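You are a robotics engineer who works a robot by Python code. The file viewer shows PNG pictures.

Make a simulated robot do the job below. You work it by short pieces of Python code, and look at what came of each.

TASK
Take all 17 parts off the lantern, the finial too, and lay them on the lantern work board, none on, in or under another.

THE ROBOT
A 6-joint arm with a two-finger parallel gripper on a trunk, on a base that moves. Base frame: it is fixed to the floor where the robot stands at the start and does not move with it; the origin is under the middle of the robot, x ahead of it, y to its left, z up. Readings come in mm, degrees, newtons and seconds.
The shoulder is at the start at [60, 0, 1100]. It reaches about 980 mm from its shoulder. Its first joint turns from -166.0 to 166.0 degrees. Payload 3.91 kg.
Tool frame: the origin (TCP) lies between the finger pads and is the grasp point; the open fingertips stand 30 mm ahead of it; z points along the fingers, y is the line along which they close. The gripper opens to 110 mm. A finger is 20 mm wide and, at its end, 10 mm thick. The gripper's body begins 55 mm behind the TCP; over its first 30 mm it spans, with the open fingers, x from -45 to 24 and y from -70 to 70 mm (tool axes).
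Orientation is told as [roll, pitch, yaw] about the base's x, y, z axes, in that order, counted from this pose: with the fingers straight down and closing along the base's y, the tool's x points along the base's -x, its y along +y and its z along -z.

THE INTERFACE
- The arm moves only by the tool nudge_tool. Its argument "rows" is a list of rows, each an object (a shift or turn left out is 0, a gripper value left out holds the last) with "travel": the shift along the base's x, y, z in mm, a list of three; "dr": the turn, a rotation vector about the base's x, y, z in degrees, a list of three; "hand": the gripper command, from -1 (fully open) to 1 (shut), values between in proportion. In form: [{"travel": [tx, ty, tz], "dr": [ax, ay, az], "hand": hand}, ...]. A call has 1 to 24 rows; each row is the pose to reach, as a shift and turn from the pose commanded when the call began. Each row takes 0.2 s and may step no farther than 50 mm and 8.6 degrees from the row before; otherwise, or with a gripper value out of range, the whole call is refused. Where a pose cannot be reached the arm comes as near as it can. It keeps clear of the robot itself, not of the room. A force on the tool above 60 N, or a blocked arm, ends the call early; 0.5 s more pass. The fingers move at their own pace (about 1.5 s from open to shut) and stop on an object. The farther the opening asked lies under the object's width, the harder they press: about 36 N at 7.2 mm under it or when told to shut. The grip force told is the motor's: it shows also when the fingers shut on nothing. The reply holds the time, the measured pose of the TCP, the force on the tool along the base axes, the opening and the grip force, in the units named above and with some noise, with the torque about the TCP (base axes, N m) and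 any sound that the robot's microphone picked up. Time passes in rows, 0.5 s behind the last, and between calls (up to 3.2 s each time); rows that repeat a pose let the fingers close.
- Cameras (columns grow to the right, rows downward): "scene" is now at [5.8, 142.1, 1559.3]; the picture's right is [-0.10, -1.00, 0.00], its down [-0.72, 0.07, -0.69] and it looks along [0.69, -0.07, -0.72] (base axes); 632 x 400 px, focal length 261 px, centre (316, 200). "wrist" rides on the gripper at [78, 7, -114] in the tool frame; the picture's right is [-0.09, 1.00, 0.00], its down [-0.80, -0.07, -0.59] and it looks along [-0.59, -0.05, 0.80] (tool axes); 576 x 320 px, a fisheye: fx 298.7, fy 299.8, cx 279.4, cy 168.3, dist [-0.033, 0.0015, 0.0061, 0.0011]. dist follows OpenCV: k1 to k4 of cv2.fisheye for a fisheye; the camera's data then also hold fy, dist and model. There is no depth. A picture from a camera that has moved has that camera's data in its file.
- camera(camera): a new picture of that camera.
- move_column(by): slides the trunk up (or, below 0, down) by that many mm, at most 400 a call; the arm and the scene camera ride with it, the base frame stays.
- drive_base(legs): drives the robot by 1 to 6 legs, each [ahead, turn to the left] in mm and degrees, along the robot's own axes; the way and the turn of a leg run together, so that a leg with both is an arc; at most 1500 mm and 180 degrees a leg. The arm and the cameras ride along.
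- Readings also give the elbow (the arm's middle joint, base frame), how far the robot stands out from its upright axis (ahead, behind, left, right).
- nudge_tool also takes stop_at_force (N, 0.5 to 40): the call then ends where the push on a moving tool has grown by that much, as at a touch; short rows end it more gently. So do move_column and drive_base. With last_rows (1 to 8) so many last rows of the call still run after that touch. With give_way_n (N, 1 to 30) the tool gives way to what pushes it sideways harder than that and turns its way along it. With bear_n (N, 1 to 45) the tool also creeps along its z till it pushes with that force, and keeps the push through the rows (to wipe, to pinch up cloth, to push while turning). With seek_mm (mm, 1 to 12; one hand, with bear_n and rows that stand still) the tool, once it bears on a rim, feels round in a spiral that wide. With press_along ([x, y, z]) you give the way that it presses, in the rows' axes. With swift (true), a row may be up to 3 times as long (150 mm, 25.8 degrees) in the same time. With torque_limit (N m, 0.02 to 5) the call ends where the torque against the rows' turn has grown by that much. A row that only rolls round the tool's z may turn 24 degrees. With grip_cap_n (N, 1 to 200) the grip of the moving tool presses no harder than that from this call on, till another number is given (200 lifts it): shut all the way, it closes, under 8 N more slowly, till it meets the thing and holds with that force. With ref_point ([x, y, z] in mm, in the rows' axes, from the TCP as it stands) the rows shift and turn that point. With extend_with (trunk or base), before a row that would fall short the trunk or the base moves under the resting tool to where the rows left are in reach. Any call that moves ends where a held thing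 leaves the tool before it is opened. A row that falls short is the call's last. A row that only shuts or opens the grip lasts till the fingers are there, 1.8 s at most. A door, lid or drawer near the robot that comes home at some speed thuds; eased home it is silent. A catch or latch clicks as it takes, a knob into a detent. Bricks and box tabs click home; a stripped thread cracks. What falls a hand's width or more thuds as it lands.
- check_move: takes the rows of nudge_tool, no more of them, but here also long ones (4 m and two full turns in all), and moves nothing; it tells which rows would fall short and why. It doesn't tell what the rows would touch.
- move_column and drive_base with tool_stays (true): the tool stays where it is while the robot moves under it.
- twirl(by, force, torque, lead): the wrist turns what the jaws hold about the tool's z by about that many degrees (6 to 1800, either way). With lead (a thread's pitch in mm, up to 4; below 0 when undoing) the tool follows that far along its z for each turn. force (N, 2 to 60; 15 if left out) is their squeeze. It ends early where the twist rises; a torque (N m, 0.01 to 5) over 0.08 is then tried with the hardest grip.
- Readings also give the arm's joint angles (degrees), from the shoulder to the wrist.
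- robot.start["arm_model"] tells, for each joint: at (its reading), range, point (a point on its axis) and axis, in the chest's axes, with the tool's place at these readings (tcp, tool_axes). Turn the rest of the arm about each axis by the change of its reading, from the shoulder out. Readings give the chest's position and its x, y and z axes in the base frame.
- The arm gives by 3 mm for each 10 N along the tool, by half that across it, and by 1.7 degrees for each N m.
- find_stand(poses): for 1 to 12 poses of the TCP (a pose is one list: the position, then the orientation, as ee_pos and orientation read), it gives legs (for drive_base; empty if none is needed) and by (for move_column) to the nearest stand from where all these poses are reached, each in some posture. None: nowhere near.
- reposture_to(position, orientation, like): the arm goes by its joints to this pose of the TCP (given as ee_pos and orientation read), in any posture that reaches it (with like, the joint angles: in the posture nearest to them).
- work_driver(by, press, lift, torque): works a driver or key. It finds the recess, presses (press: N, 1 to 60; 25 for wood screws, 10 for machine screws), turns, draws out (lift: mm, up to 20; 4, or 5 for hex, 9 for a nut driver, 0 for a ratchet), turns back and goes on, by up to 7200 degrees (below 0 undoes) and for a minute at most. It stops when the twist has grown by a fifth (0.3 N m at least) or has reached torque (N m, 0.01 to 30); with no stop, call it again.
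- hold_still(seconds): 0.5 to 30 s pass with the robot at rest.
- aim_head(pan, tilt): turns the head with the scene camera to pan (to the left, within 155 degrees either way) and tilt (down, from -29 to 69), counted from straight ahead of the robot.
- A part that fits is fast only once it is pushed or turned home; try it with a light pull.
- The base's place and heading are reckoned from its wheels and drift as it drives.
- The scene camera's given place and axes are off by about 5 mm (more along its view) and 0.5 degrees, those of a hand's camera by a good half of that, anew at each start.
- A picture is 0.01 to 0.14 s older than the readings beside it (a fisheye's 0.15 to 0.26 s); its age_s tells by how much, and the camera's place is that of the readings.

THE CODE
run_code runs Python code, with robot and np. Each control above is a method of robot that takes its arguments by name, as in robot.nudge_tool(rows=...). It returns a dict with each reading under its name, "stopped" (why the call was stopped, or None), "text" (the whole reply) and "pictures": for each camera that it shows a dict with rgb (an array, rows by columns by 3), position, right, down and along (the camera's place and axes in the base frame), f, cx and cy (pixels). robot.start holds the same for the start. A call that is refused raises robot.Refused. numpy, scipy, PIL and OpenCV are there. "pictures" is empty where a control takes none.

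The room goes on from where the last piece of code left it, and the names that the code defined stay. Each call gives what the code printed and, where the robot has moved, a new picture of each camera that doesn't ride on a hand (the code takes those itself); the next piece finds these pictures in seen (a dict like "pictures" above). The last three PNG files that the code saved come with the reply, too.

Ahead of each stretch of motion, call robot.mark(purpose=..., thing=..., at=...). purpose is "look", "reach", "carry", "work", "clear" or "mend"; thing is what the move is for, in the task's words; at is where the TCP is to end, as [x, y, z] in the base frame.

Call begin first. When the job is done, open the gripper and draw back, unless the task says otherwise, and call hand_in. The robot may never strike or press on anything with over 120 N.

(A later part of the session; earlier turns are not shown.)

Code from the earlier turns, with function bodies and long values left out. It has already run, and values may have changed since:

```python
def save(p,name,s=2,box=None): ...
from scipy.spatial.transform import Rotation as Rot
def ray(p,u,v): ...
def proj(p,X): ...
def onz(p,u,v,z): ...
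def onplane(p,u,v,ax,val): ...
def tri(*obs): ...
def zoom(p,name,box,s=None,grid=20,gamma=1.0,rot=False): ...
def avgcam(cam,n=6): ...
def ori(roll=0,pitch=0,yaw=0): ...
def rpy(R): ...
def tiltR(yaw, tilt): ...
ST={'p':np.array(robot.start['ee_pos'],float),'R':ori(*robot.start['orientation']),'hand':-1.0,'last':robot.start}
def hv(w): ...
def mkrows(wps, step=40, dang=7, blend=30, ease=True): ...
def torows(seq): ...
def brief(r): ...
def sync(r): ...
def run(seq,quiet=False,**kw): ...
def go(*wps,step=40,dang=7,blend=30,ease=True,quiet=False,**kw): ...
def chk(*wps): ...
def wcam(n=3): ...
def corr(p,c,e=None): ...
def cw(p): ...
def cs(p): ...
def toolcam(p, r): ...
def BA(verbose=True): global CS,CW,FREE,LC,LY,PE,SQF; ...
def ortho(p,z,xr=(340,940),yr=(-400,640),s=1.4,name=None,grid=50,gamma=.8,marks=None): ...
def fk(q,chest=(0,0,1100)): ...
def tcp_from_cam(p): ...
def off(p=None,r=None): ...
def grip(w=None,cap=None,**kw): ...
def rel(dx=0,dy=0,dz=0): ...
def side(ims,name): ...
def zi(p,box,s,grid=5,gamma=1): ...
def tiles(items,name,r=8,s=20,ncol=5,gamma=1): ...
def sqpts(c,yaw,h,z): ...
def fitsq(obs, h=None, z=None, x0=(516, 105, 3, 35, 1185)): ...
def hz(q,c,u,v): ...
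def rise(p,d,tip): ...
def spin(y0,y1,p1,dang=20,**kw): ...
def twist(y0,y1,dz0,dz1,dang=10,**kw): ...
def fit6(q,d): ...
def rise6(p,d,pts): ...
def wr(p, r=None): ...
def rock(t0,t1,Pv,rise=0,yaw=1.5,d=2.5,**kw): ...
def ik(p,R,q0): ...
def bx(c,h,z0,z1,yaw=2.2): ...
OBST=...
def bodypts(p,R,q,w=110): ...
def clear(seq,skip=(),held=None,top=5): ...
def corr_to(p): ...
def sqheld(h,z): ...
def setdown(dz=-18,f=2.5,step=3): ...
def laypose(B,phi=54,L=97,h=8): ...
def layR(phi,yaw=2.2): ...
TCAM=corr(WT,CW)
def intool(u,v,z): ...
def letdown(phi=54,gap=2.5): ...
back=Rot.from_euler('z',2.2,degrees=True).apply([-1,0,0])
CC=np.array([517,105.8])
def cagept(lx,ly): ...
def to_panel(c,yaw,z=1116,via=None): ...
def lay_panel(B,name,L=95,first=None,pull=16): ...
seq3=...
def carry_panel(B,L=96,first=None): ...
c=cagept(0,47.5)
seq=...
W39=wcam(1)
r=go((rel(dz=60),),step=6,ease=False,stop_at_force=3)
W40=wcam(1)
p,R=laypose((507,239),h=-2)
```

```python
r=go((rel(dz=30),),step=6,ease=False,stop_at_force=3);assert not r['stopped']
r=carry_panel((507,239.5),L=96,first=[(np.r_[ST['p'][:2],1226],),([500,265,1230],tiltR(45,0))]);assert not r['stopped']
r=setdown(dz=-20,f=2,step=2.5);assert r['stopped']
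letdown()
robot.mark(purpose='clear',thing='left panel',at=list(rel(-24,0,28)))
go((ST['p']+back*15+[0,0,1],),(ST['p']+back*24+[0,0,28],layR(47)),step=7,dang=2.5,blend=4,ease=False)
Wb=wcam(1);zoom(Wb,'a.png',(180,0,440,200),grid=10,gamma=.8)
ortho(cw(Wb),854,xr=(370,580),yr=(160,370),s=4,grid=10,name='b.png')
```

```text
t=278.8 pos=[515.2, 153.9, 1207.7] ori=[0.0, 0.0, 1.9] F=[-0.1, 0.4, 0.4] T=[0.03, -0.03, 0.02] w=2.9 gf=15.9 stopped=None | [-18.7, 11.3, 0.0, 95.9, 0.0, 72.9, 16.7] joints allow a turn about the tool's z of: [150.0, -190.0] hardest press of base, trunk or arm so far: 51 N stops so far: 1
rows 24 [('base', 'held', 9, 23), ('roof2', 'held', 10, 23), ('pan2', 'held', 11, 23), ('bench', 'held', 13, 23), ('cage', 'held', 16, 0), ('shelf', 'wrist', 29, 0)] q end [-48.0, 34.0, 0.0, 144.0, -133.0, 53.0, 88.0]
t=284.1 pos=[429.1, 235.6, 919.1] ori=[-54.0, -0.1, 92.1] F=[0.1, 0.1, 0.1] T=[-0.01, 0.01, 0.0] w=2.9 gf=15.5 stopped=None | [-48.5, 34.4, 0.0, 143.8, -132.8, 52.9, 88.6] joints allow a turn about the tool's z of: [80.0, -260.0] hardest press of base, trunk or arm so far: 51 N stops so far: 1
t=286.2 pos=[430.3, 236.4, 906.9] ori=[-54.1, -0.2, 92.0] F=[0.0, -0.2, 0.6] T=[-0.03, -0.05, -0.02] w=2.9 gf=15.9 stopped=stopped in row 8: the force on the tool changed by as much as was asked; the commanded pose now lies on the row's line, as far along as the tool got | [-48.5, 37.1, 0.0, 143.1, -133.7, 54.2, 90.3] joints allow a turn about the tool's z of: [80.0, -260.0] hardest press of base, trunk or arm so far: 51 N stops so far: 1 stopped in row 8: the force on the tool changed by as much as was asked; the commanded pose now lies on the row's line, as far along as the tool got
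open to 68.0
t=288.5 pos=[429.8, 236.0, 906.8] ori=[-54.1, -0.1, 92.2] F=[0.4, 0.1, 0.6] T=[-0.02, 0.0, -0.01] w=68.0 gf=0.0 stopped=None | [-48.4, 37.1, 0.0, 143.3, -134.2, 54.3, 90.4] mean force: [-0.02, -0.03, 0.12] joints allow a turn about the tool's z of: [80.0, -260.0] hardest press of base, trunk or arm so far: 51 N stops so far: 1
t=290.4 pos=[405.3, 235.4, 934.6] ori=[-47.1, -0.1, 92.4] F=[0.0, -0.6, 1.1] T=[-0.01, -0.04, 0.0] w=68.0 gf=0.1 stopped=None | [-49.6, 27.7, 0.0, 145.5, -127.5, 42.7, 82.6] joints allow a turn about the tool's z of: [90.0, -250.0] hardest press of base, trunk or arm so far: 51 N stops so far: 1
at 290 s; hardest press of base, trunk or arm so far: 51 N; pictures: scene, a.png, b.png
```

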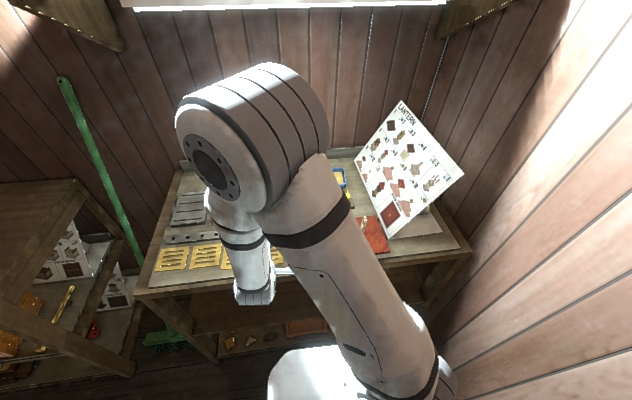

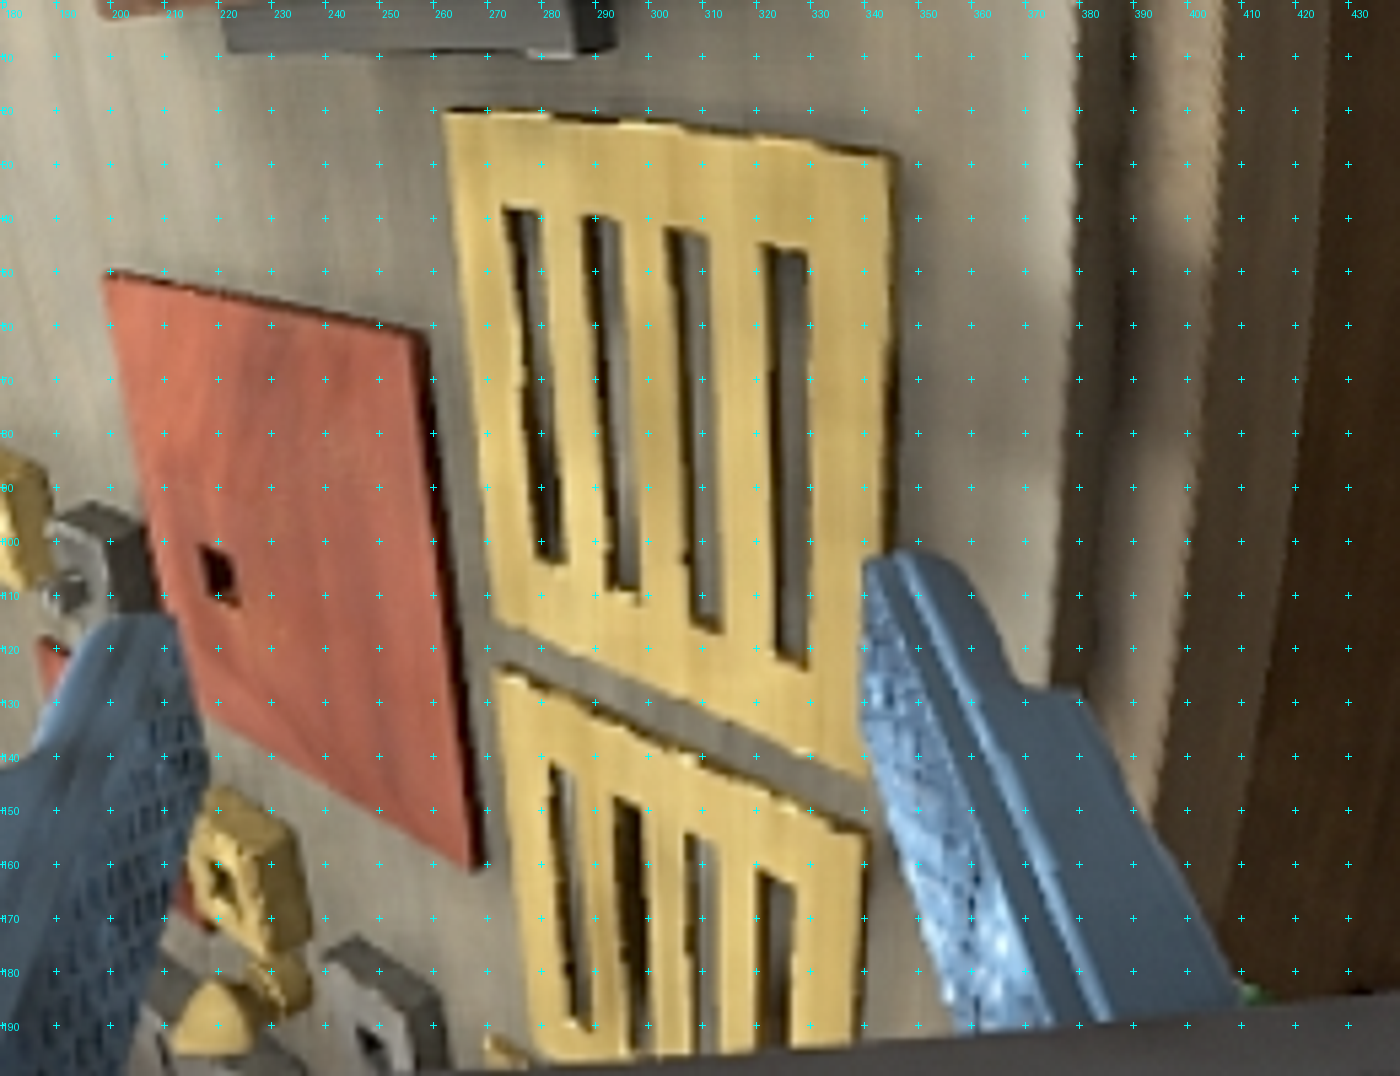

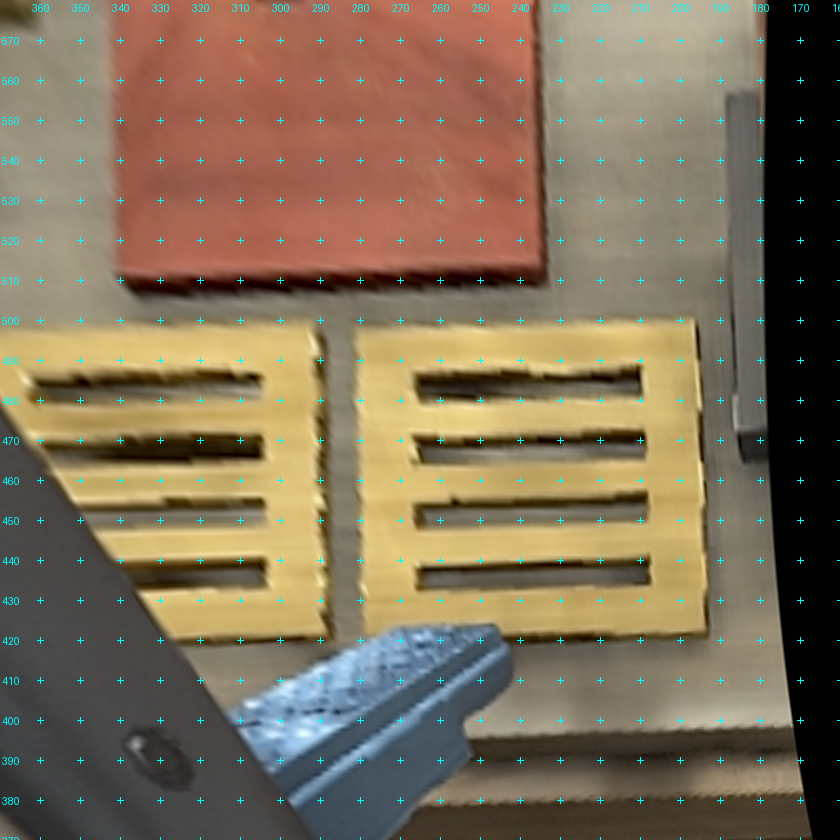

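```python
OBST['pan3']=bx((462,237),(41,44),850,855);OBST.pop('cage')
POST={'FL':cagept(-47.5,47.5),'BL':cagept(47.5,47.5),'FR':cagept(-47.5,-47.5),'BR':cagept(47.5,-47.5)}
for k,c in POST.items(): OBST['p'+k]=bx(c,8,1020,1112)
OBST['candle']=bx(CC,19,1020,1066);OBST['lip']=bx((915,110),(4,490),850,895)
POSTB=[(886,448.5),(887,422),(888,395.5),(889,369)]
post_held=[(a*8,b*8,z) for a in(-1,1) for b in(-1,1) for z in(13,40,70,97)]+[(0,0,106)]
def post_path(c,B,L=105):
    p,R=laypose(B,L=L,h=14)
    return [([c[0],c[1],1150],),([c[0]+5,max(c[1]+60,235),1152],layR(6)),([660,(250+p[1])/2+20,1070],layR(35)),(p+[-10,0,50],R),(p,R)]
sv=(ST['p'].copy(),ST['R'],ST['hand']);lq=ST['last']
for k,B in zip(('FL','BL','FR','BR'),POSTB):
    ST['p']=np.r_[POST[k],1140];ST['R']=tiltR(92,0);ST['last']={'joint angles':[-14,8,0,115,0,57,-78]}
    seq=mkrows(post_path(POST[k],B),blend=40,dang=6)
    sk=['p'+j for j in ('FL','BL','FR','BR')[:('FL','BL','FR','BR').index(k)+1]]
    qs=clear(seq,held=post_held,skip=sk,top=7);print('  max step',np.abs(np.diff(qs,axis=0)).max(0).round())
ST['p'],ST['R'],ST['hand']=sv;ST['last']=lq
print(robot.find_stand(poses=[[*laypose(B,L=105,h=0)[0],*rpy(layR(54))] for B in POSTB])['text'])
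```

```text
rows 16 [('lip', 'held', 11, 15), ('bench', 'held', 14, 15), ('rack', 'finger', 23, 15), ('deck', 'held', 23, 0), ('bench', 'finger', 24, 15), ('candle', 'held', 37, 0), ('ped', 'held', 37, 0)] q end [-37.0, 69.0, 0.0, 52.0, -71.0, 29.0, 1.0]
  max step [5. 6. 0. 7. 8. 5. 7.]
rows 15 [('lip', 'held', 11, 14), ('bench', 'held', 14, 14), ('deck', 'held', 23, 0), ('bench', 'finger', 24, 14), ('ped', 'held', 37, 0), ('rack', 'finger', 38, 14), ('candle', 'held', 38, 0)] q end [-36.0, 66.0, 0.0, 58.0, -77.0, 27.0, 6.0]
  max step [ 4.  6.  0.  6. 10.  7. 10.]
rows 18 [('lip', 'held', 11, 17), ('bench', 'held', 14, 17), ('candle', 'held', 15, 1), ('deck', 'held', 23, 0), ('bench', 'finger', 24, 17), ('ped', 'held', 34, 0), ('rails', 'held', 35, 17)] q end [-34.0, 64.0, 0.0, 63.0, -83.0, 25.0, 12.0]
  max step [ 5.  6.  0.  6. 10.  5.  9.]
rows 17 [('rails', 'held', 9, 16), ('lip', 'held', 11, 16), ('bench', 'held', 14, 16), ('rails', 'finger', 15, 16), ('deck', 'held', 23, 0), ('bench', 'finger', 24, 16), ('candle', 'held', 24, 0)] q end [-32.0, 62.0, 0.0, 67.0, -89.0, 24.0, 17.0]
  max step [ 4.  5.  0.  5. 12.  7. 11.]
legs: [[0.0, 45.0], [106.1, 0.0], [0.0, -45.0]]
by: 0.0
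at 290 s; hardest press of base, trunk or arm so far: 51 N; pictures: scene
```

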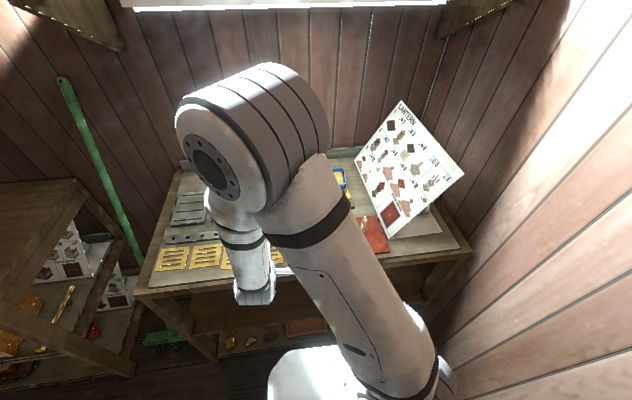

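```python
def chkl(*wps):
    seq=[(np.array(w[0],float),w[1],ST['hand']) for w in wps]
    print(robot.check_move(rows=torows(seq))['text'])
for k,B in zip(('FL','BL','FR','BR'),POSTB):
    p,R=laypose(B,L=105,h=-2)
    chkl(([430,240,1100],layR(20)),([*POST[k],1150],tiltR(92,0)),([660,(250+p[1])/2+20,1070],layR(35)),(p+[-10,0,50],R),(p,R),(p+back*22,R))
```

```text
every row is in reach
every row is in reach
every row is in reach
every row is in reach
at 290 s; hardest press of base, trunk or arm so far: 51 N; pictures: scene
```

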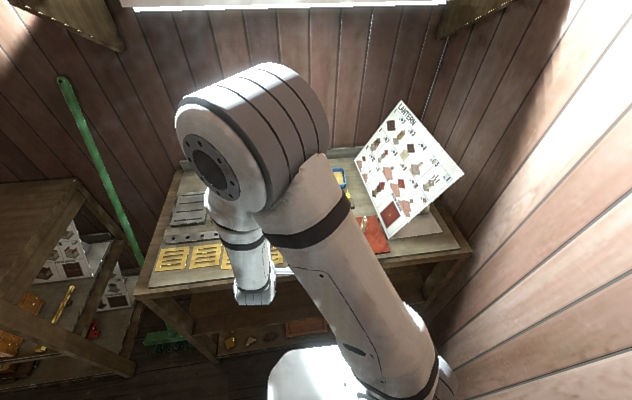

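```python
c=POST['FL']
robot.mark(purpose='reach',thing='front left post',at=[*c,1116])
p=ST['p']
seq=mkrows([(p+[8,5,60],layR(35),hv(55)),([450,225,1130],layR(8),hv(32)),([c[0],c[1]+5,1162],tiltR(92,0),hv(29)),([*c,1116],)],blend=22,dang=5,step=36)
clear(seq,top=5)
run(seq)
W41=wcam(1);zoom(W41,'a.png',(180,0,380,200),grid=10,gamma=.7);print(off(W41))
print(proj(TCAM,[[0,0,ST['last']['ee_pos'][2]-1111.5]]+[[8,y_,ST['last']['ee_pos'][2]-1103.5] for y_ in(-8,8)]).round(1).tolist())
```

```text
rows 13 [('pFL', 'finger', 7, 11), ('candle', 'finger', 26, 12), ('bench', 'finger', 46, 0), ('pan3', 'finger', 46, 0), ('pFL', 'body', 53, 4)] q end [-20.0, 9.0, 0.0, 113.0, 0.0, 57.0, -72.0]
t=293.4 pos=[466.7, 151.6, 1115.7] ori=[-0.1, -0.3, 92.3] F=[-0.5, 0.1, -0.7] T=[0.01, 0.01, 0.01] w=29.2 gf=0.0 stopped=None | [-20.4, 9.3, 0.0, 113.4, 0.2, 57.1, -72.1] joints allow a turn about the tool's z of: [240.0, -100.0] hardest press of base, trunk or arm so far: 51 N stops so far: 1
[2.9 0.1 1.3]
[[276.9, 149.6], [259.0, 128.1], [291.9, 125.5]]
at 293 s; hardest press of base, trunk or arm so far: 51 N; pictures: scene, a.png
```

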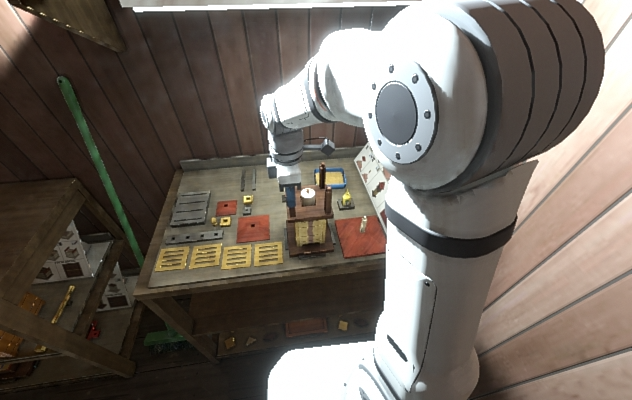

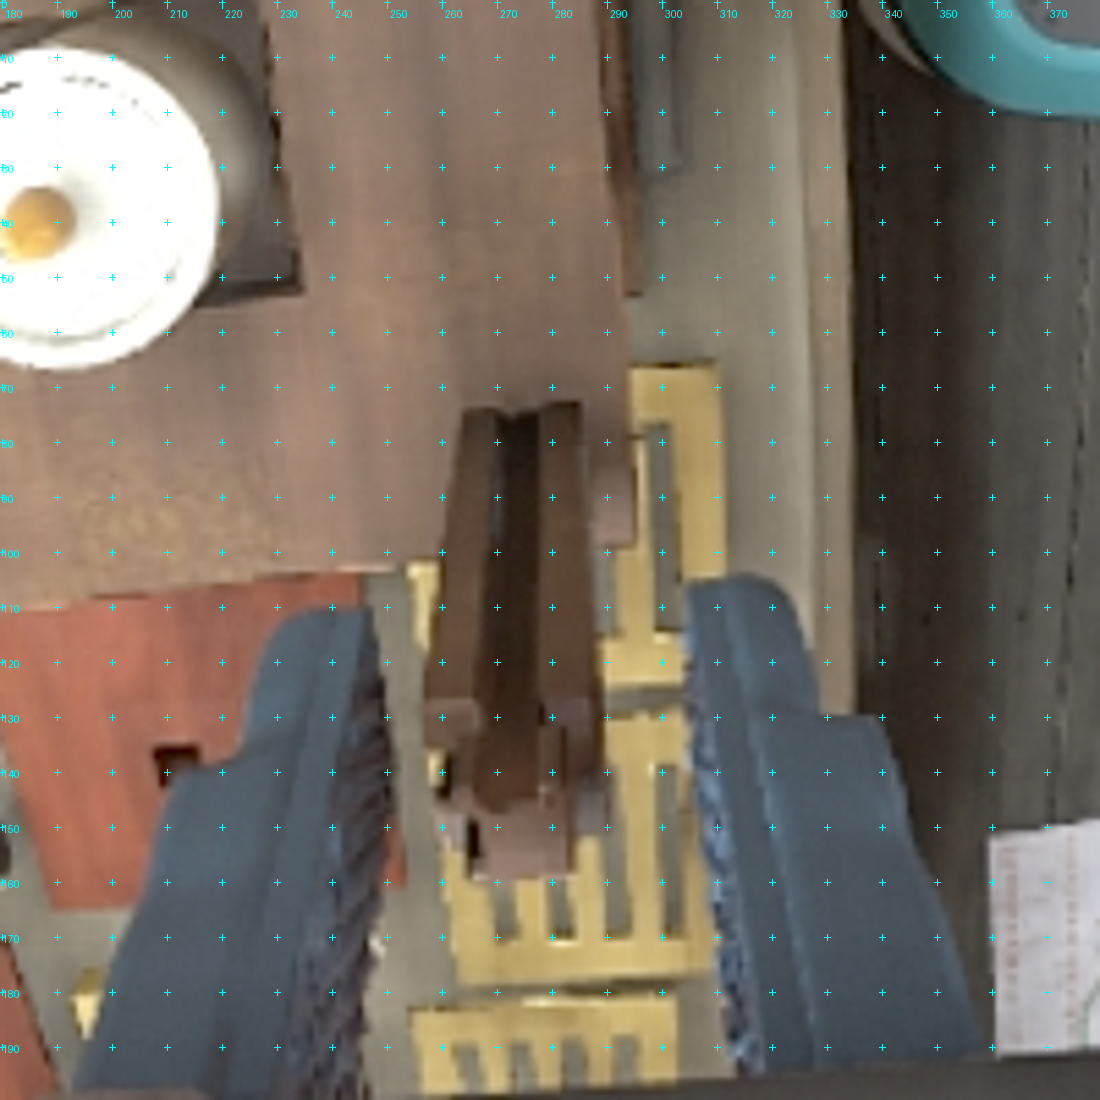

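```python
def post_off(uvL,uvR):
    z=ST['last']['ee_pos'][2]-1103.5
    m=(intool(*uvL,z)+intool(*uvR,z))/2;return np.array([m[0]-8,m[1],0])
def take_post(d,name,B):
    print('offset',d.round(1))
    if abs(d[1])>.8 or abs(d[0])>1.5: go((ST['p']+ST['R'].apply(d),),ease=False,quiet=True)
    r=grip(cap=14);assert 13<r['grip_width']<18
    robot.mark(purpose='carry',thing=name,at=list(laypose(B,L=105,h=0)[0]))
    r=go((rel(dz=22),),step=5,ease=False,stop_at_force=2.5);assert not r['stopped']
take_post(post_off((256.7,127.5),(288.8,126)),'front left post',POSTB[0])
W42=wcam(1);zoom(W42,'a.png',(180,0,380,200),grid=10,gamma=.7)
S18=avgcam('scene',1);zoom(S18,'b.png',(270,150,350,240),grid=10,gamma=.7)
```

```text
offset [ 0.1 -1.3  0. ]
t=295.4 pos=[468.1, 150.8, 1114.5] ori=[-0.1, -0.3, 92.3] F=[0.5, 0.9, -0.3] T=[-0.02, 0.0, 0.01] w=15.5 gf=14.2 stopped=None | [-20.3, 9.5, 0.0, 113.2, 0.2, 57.2, -72.1] mean force: [-0.17, 0.03, 0.04] joints allow a turn about the tool's z of: [240.0, -100.0] hardest press of base, trunk or arm so far: 51 N stops so far: 1
t=296.8 pos=[467.6, 150.1, 1135.5] ori=[-0.1, -0.3, 92.3] F=[0.2, -0.5, 0.3] T=[0.01, 0.01, -0.01] w=15.4 gf=13.5 stopped=None | [-20.2, 8.1, 0.0, 111.3, 0.2, 60.5, -72.2] joints allow a turn about the tool's z of: [240.0, -100.0] hardest press of base, trunk or arm so far: 51 N stops so far: 1
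at 297 s; hardest press of base, trunk or arm so far: 51 N; pictures: scene, a.png, b.png
```

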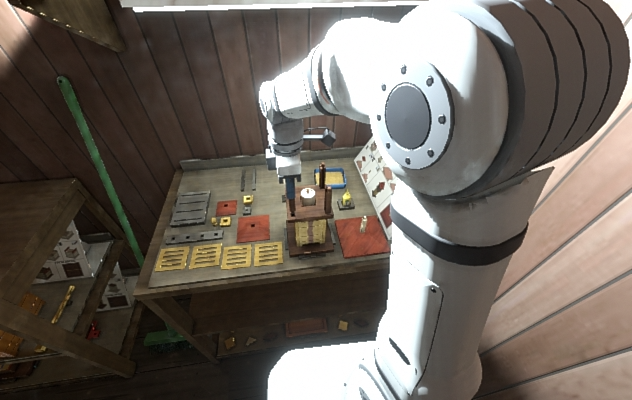

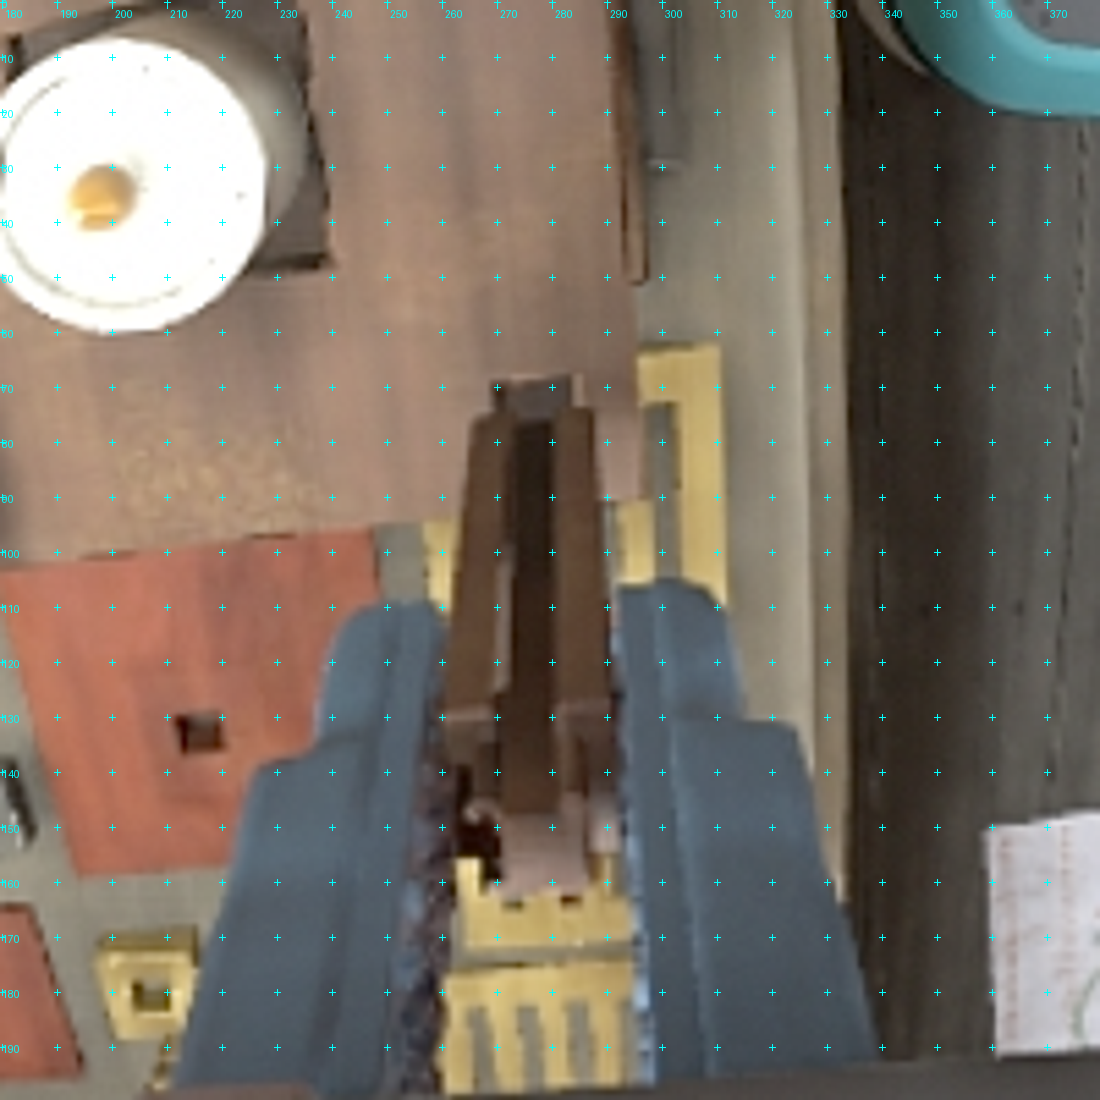

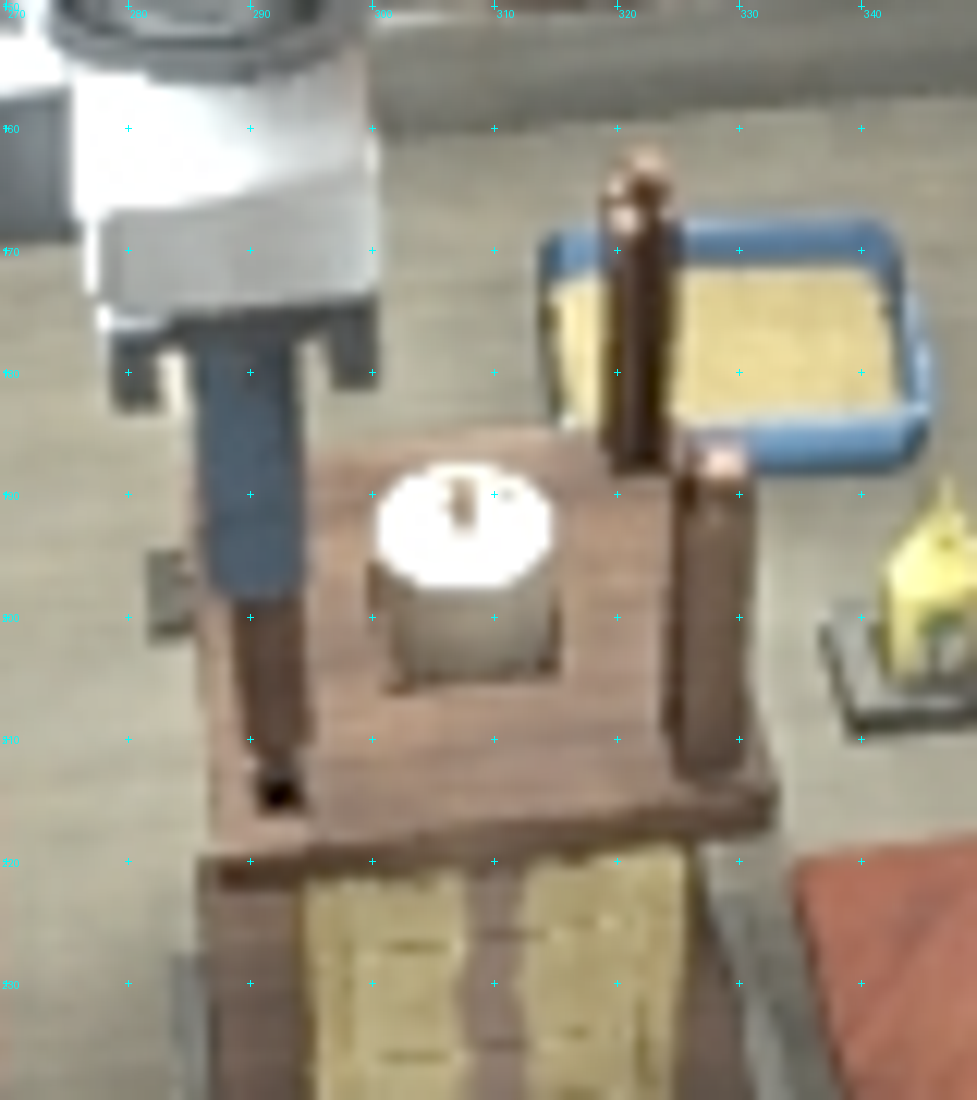

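```python
OBST.pop('pFL',None)
s=avgcam('scene',4); zoom(s,'s.png',(180,80,420,300)) 
p=wcam(1); zoom(p,'w.png',(0,0,576,320))
seq=mkrows(post_path(POST['FL'],POSTB[0]),blend=40,dang=6)
qs=clear(seq,held=post_held,top=8)
for a in seq: print(a[0].round(0), np.round(a[1].apply([0,0,1]),2))
```

```text
rows 16 [('lip', 'held', 11, 15), ('bench', 'held', 14, 15), ('deck', 'held', 23, 0), ('candle', 'held', 35, 0), ('ped', 'held', 36, 0), ('rack', 'body', 50, 15), ('bench', 'finger', 51, 15), ('roof3', 'body', 54, 15)] q end [-37.0, 69.0, 0.0, 52.0, -71.0, 29.0, 1.0]
[ 468.  161. 1150.] [ 0.01  0.   -1.  ]
[ 471.  200. 1151.] [ 0.06  0.   -1.  ]
[ 481.  233. 1148.] [ 0.11  0.   -0.99]
[ 505.  258. 1138.] [ 0.19  0.01 -0.98]
[ 535.  279. 1125.] [ 0.27  0.01 -0.96]
[ 565.  300. 1112.] [ 0.35  0.01 -0.94]
[ 595.  321. 1099.] [ 0.42  0.02 -0.91]
[ 624.  342. 1086.] [ 0.49  0.02 -0.87]
[ 654.  363. 1071.] [ 0.56  0.02 -0.83]
[ 683.  381. 1054.] [ 0.62  0.02 -0.78]
[ 712.  398. 1034.] [ 0.67  0.03 -0.74]
[ 740.  415. 1014.] [ 0.73  0.03 -0.69]
[769. 432. 994.] [ 0.77  0.03 -0.63]
[791. 444. 968.] [ 0.81  0.03 -0.59]
[798. 445. 941.] [ 0.81  0.03 -0.59]
[801. 445. 928.] [ 0.81  0.03 -0.59]
at 297 s; hardest press of base, trunk or arm so far: 51 N; pictures: s.png, w.png
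```

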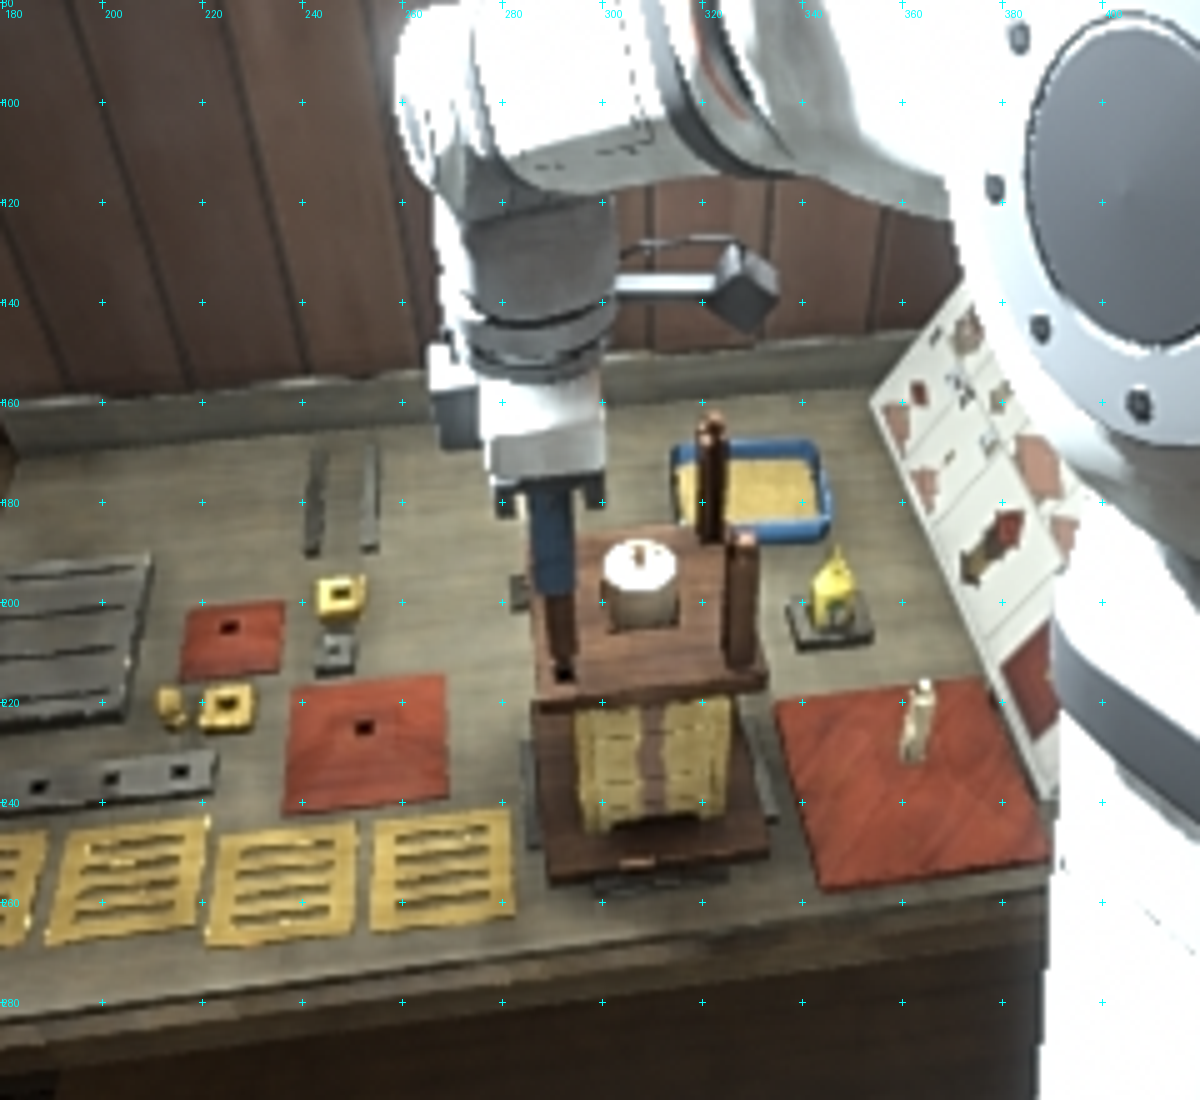

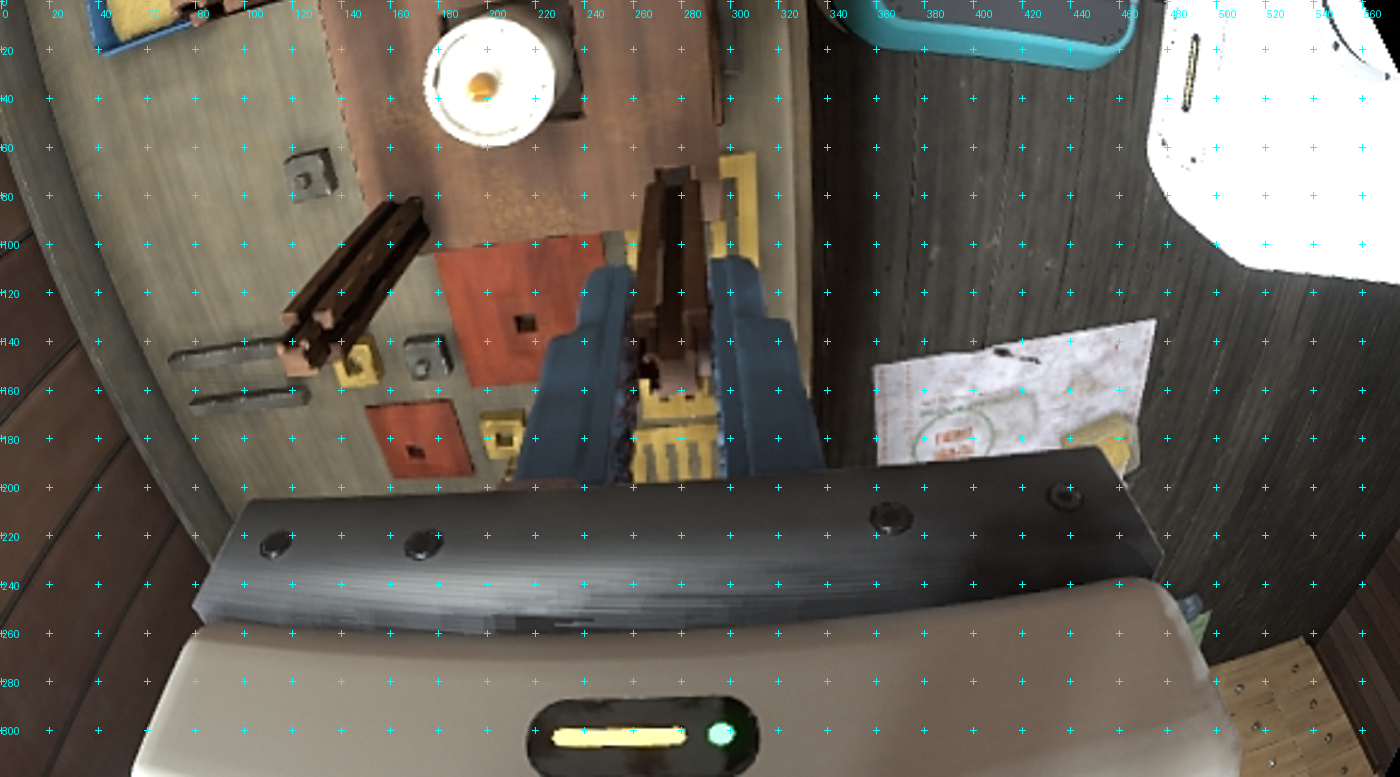

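```python
r=run(seq)
p=wcam(1); zoom(p,'w.png',(0,0,576,320))
r=setdown(dz=-22,f=2,step=2.5)
p=wcam(1); zoom(p,'w2.png',(0,0,576,320))
```

```text
t=300.5 pos=[801.9, 444.3, 927.2] ori=[-54.1, 0.2, 92.5] F=[-0.1, -0.3, -0.1] T=[0.0, 0.01, 0.02] w=15.4 gf=13.6 stopped=None | [-37.3, 68.9, 0.0, 52.5, -71.7, 29.2, 1.2] joints allow a turn about the tool's z of: [170.0, -170.0] hardest press of base, trunk or arm so far: 51 N stops so far: 1
t=302.6 pos=[799.1, 446.3, 913.3] ori=[-54.3, 0.2, 92.4] F=[-0.4, 0.3, 1.1] T=[0.01, -0.07, 0.0] w=15.4 gf=13.7 stopped=stopped in row 8: the force on the tool changed by as much as was asked; the commanded pose now lies on the row's line, as far along as the tool got | [-37.4, 70.3, 0.0, 52.0, -73.3, 29.0, 3.1] joints allow a turn about the tool's z of: [170.0, -170.0] hardest press of base, trunk or arm so far: 51 N stops so far: 1 stopped in row 8: the force on the tool changed by as much as was asked; the commanded pose now lies on the row's line, as far along as the tool got
at 303 s; hardest press of base, trunk or arm so far: 51 N; pictures: scene, w.png, w2.png
```

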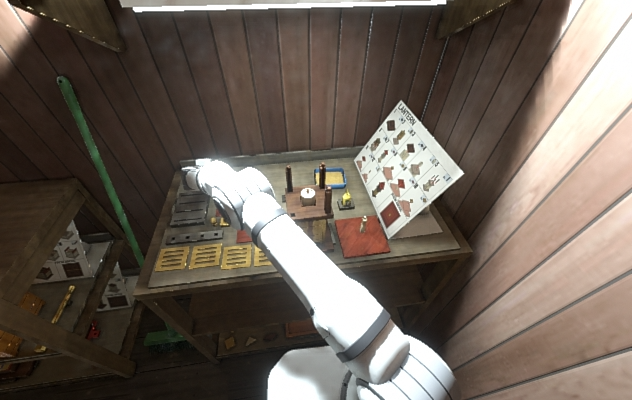

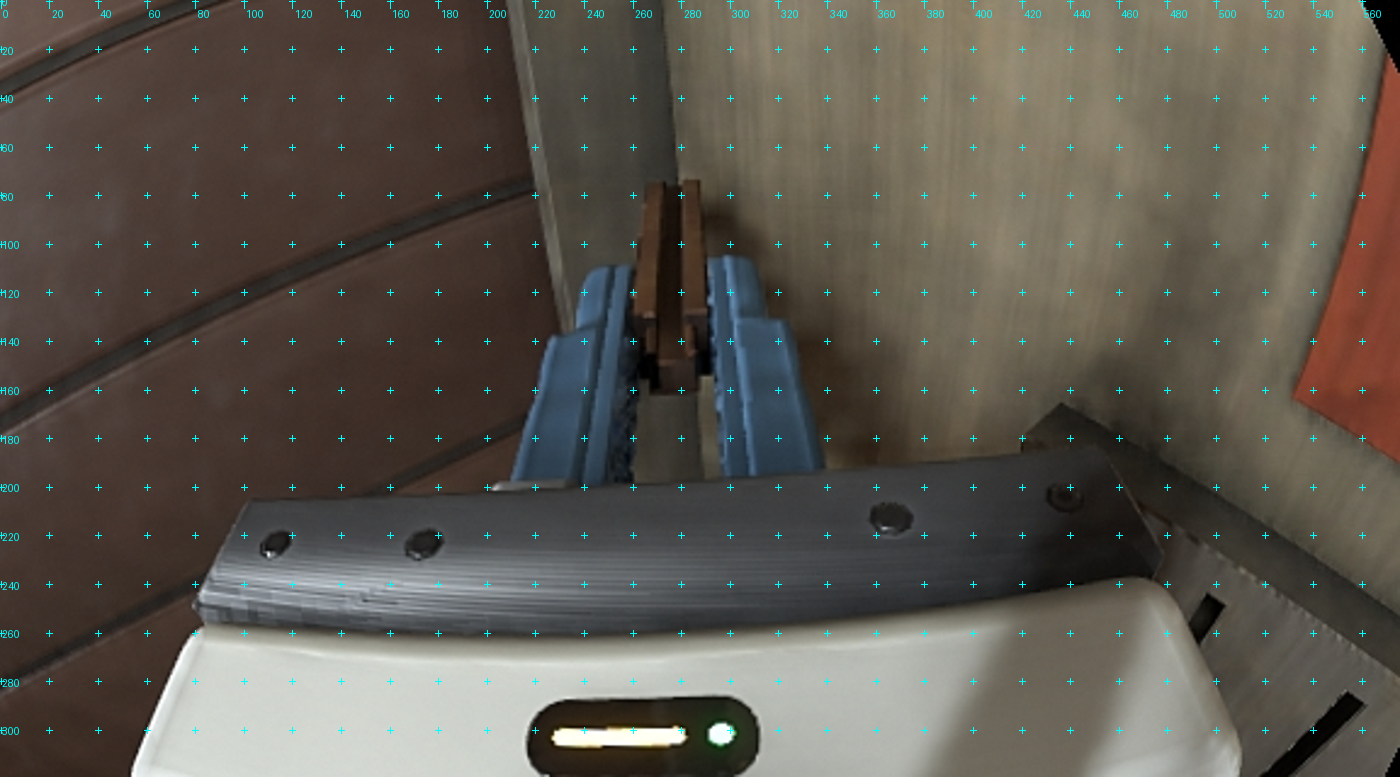

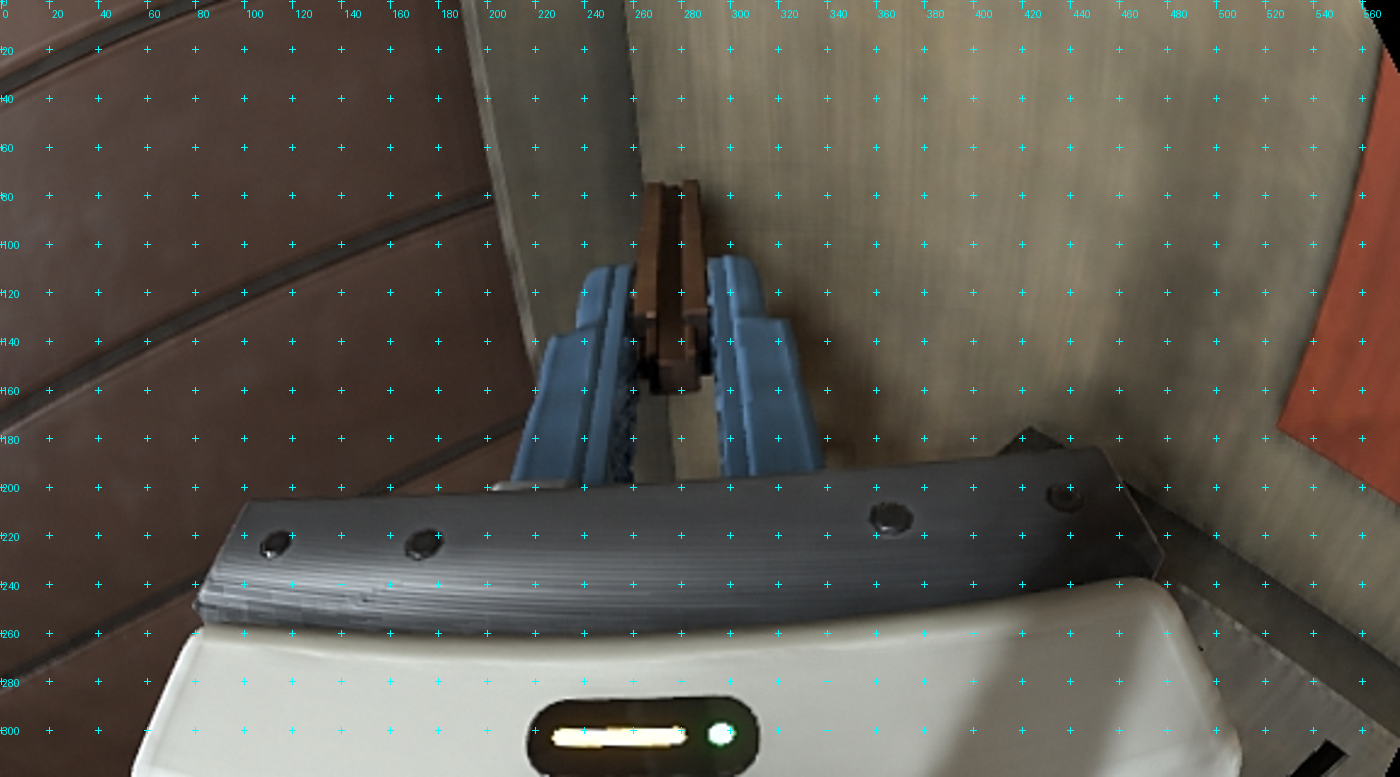

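```python
def letdown(phi=54,gap=2.5):
    h=ST['last']['ee_pos'][2]-850;c,s=np.cos(np.radians(phi)),np.sin(np.radians(phi))
    w=2*((h-32*c-gap)/s-10);print('open to',round(w,1))
    p=ST['p'].copy();R=ST['R'];w0=ST['last']['grip_width']
    seq=[(p,R,hv(w0+(w-w0)*(i+1)/6)) for i in range(6)]+[(p,R,hv(w))]
    return run(seq)
r=letdown()
p=wcam(1); zoom(p,'w.png',(0,0,576,320))
```

```text
open to 83.8
t=305.8 pos=[799.2, 445.8, 912.9] ori=[-54.1, 0.4, 92.5] F=[0.1, -0.4, -0.7] T=[0.0, 0.0, -0.03] w=83.4 gf=0.0 stopped=None | [-37.3, 70.3, 0.0, 52.1, -73.3, 29.0, 3.0] mean force: [0.0, 0.03, 0.03] joints allow a turn about the tool's z of: [170.0, -170.0] hardest press of base, trunk or arm so far: 51 N stops so far: 1
at 306 s; hardest press of base, trunk or arm so far: 51 N; pictures: scene, w.png
```

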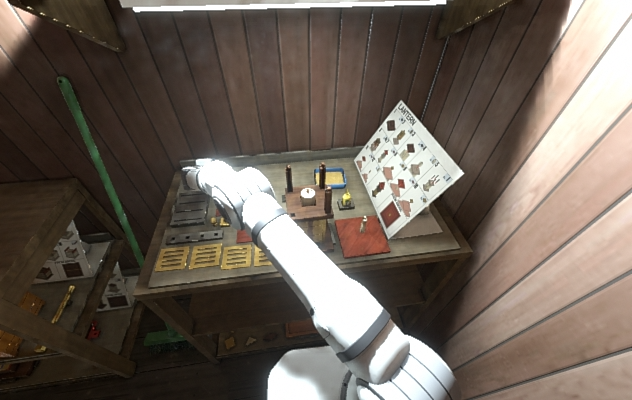

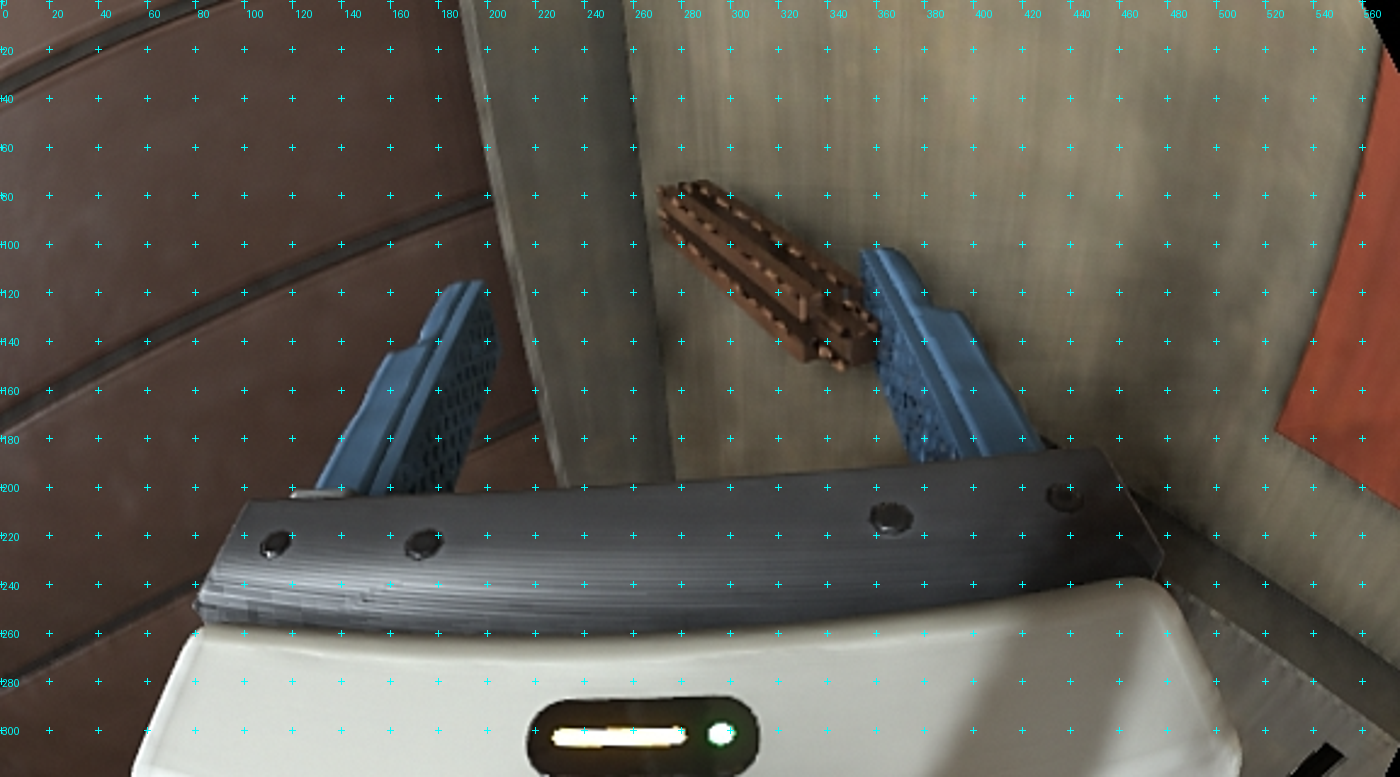

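```python
c=wr(p)
for uv,z in [((422,175),864),((407,187),864),((470,200),850),((530,238),850),((272,75),866),((360,150),870)]:
    print(uv,onz(c,*uv,z).round(1) if True else 0)
zoom(p,'w.png',(330,120,576,320),gamma=.6)
```

```text
(422, 175) [749.  452.6 864. ]
(407, 187) [755.2 464.5 864. ]
(470, 200) [723.7 460.5 850. ]
(530, 238) [685.3 458.6 850. ]
(272, 75) [869.7 438.3 866. ]
(360, 150) [784.8 454.9 870. ]
at 306 s; hardest press of base, trunk or arm so far: 51 N; pictures: w.png
```

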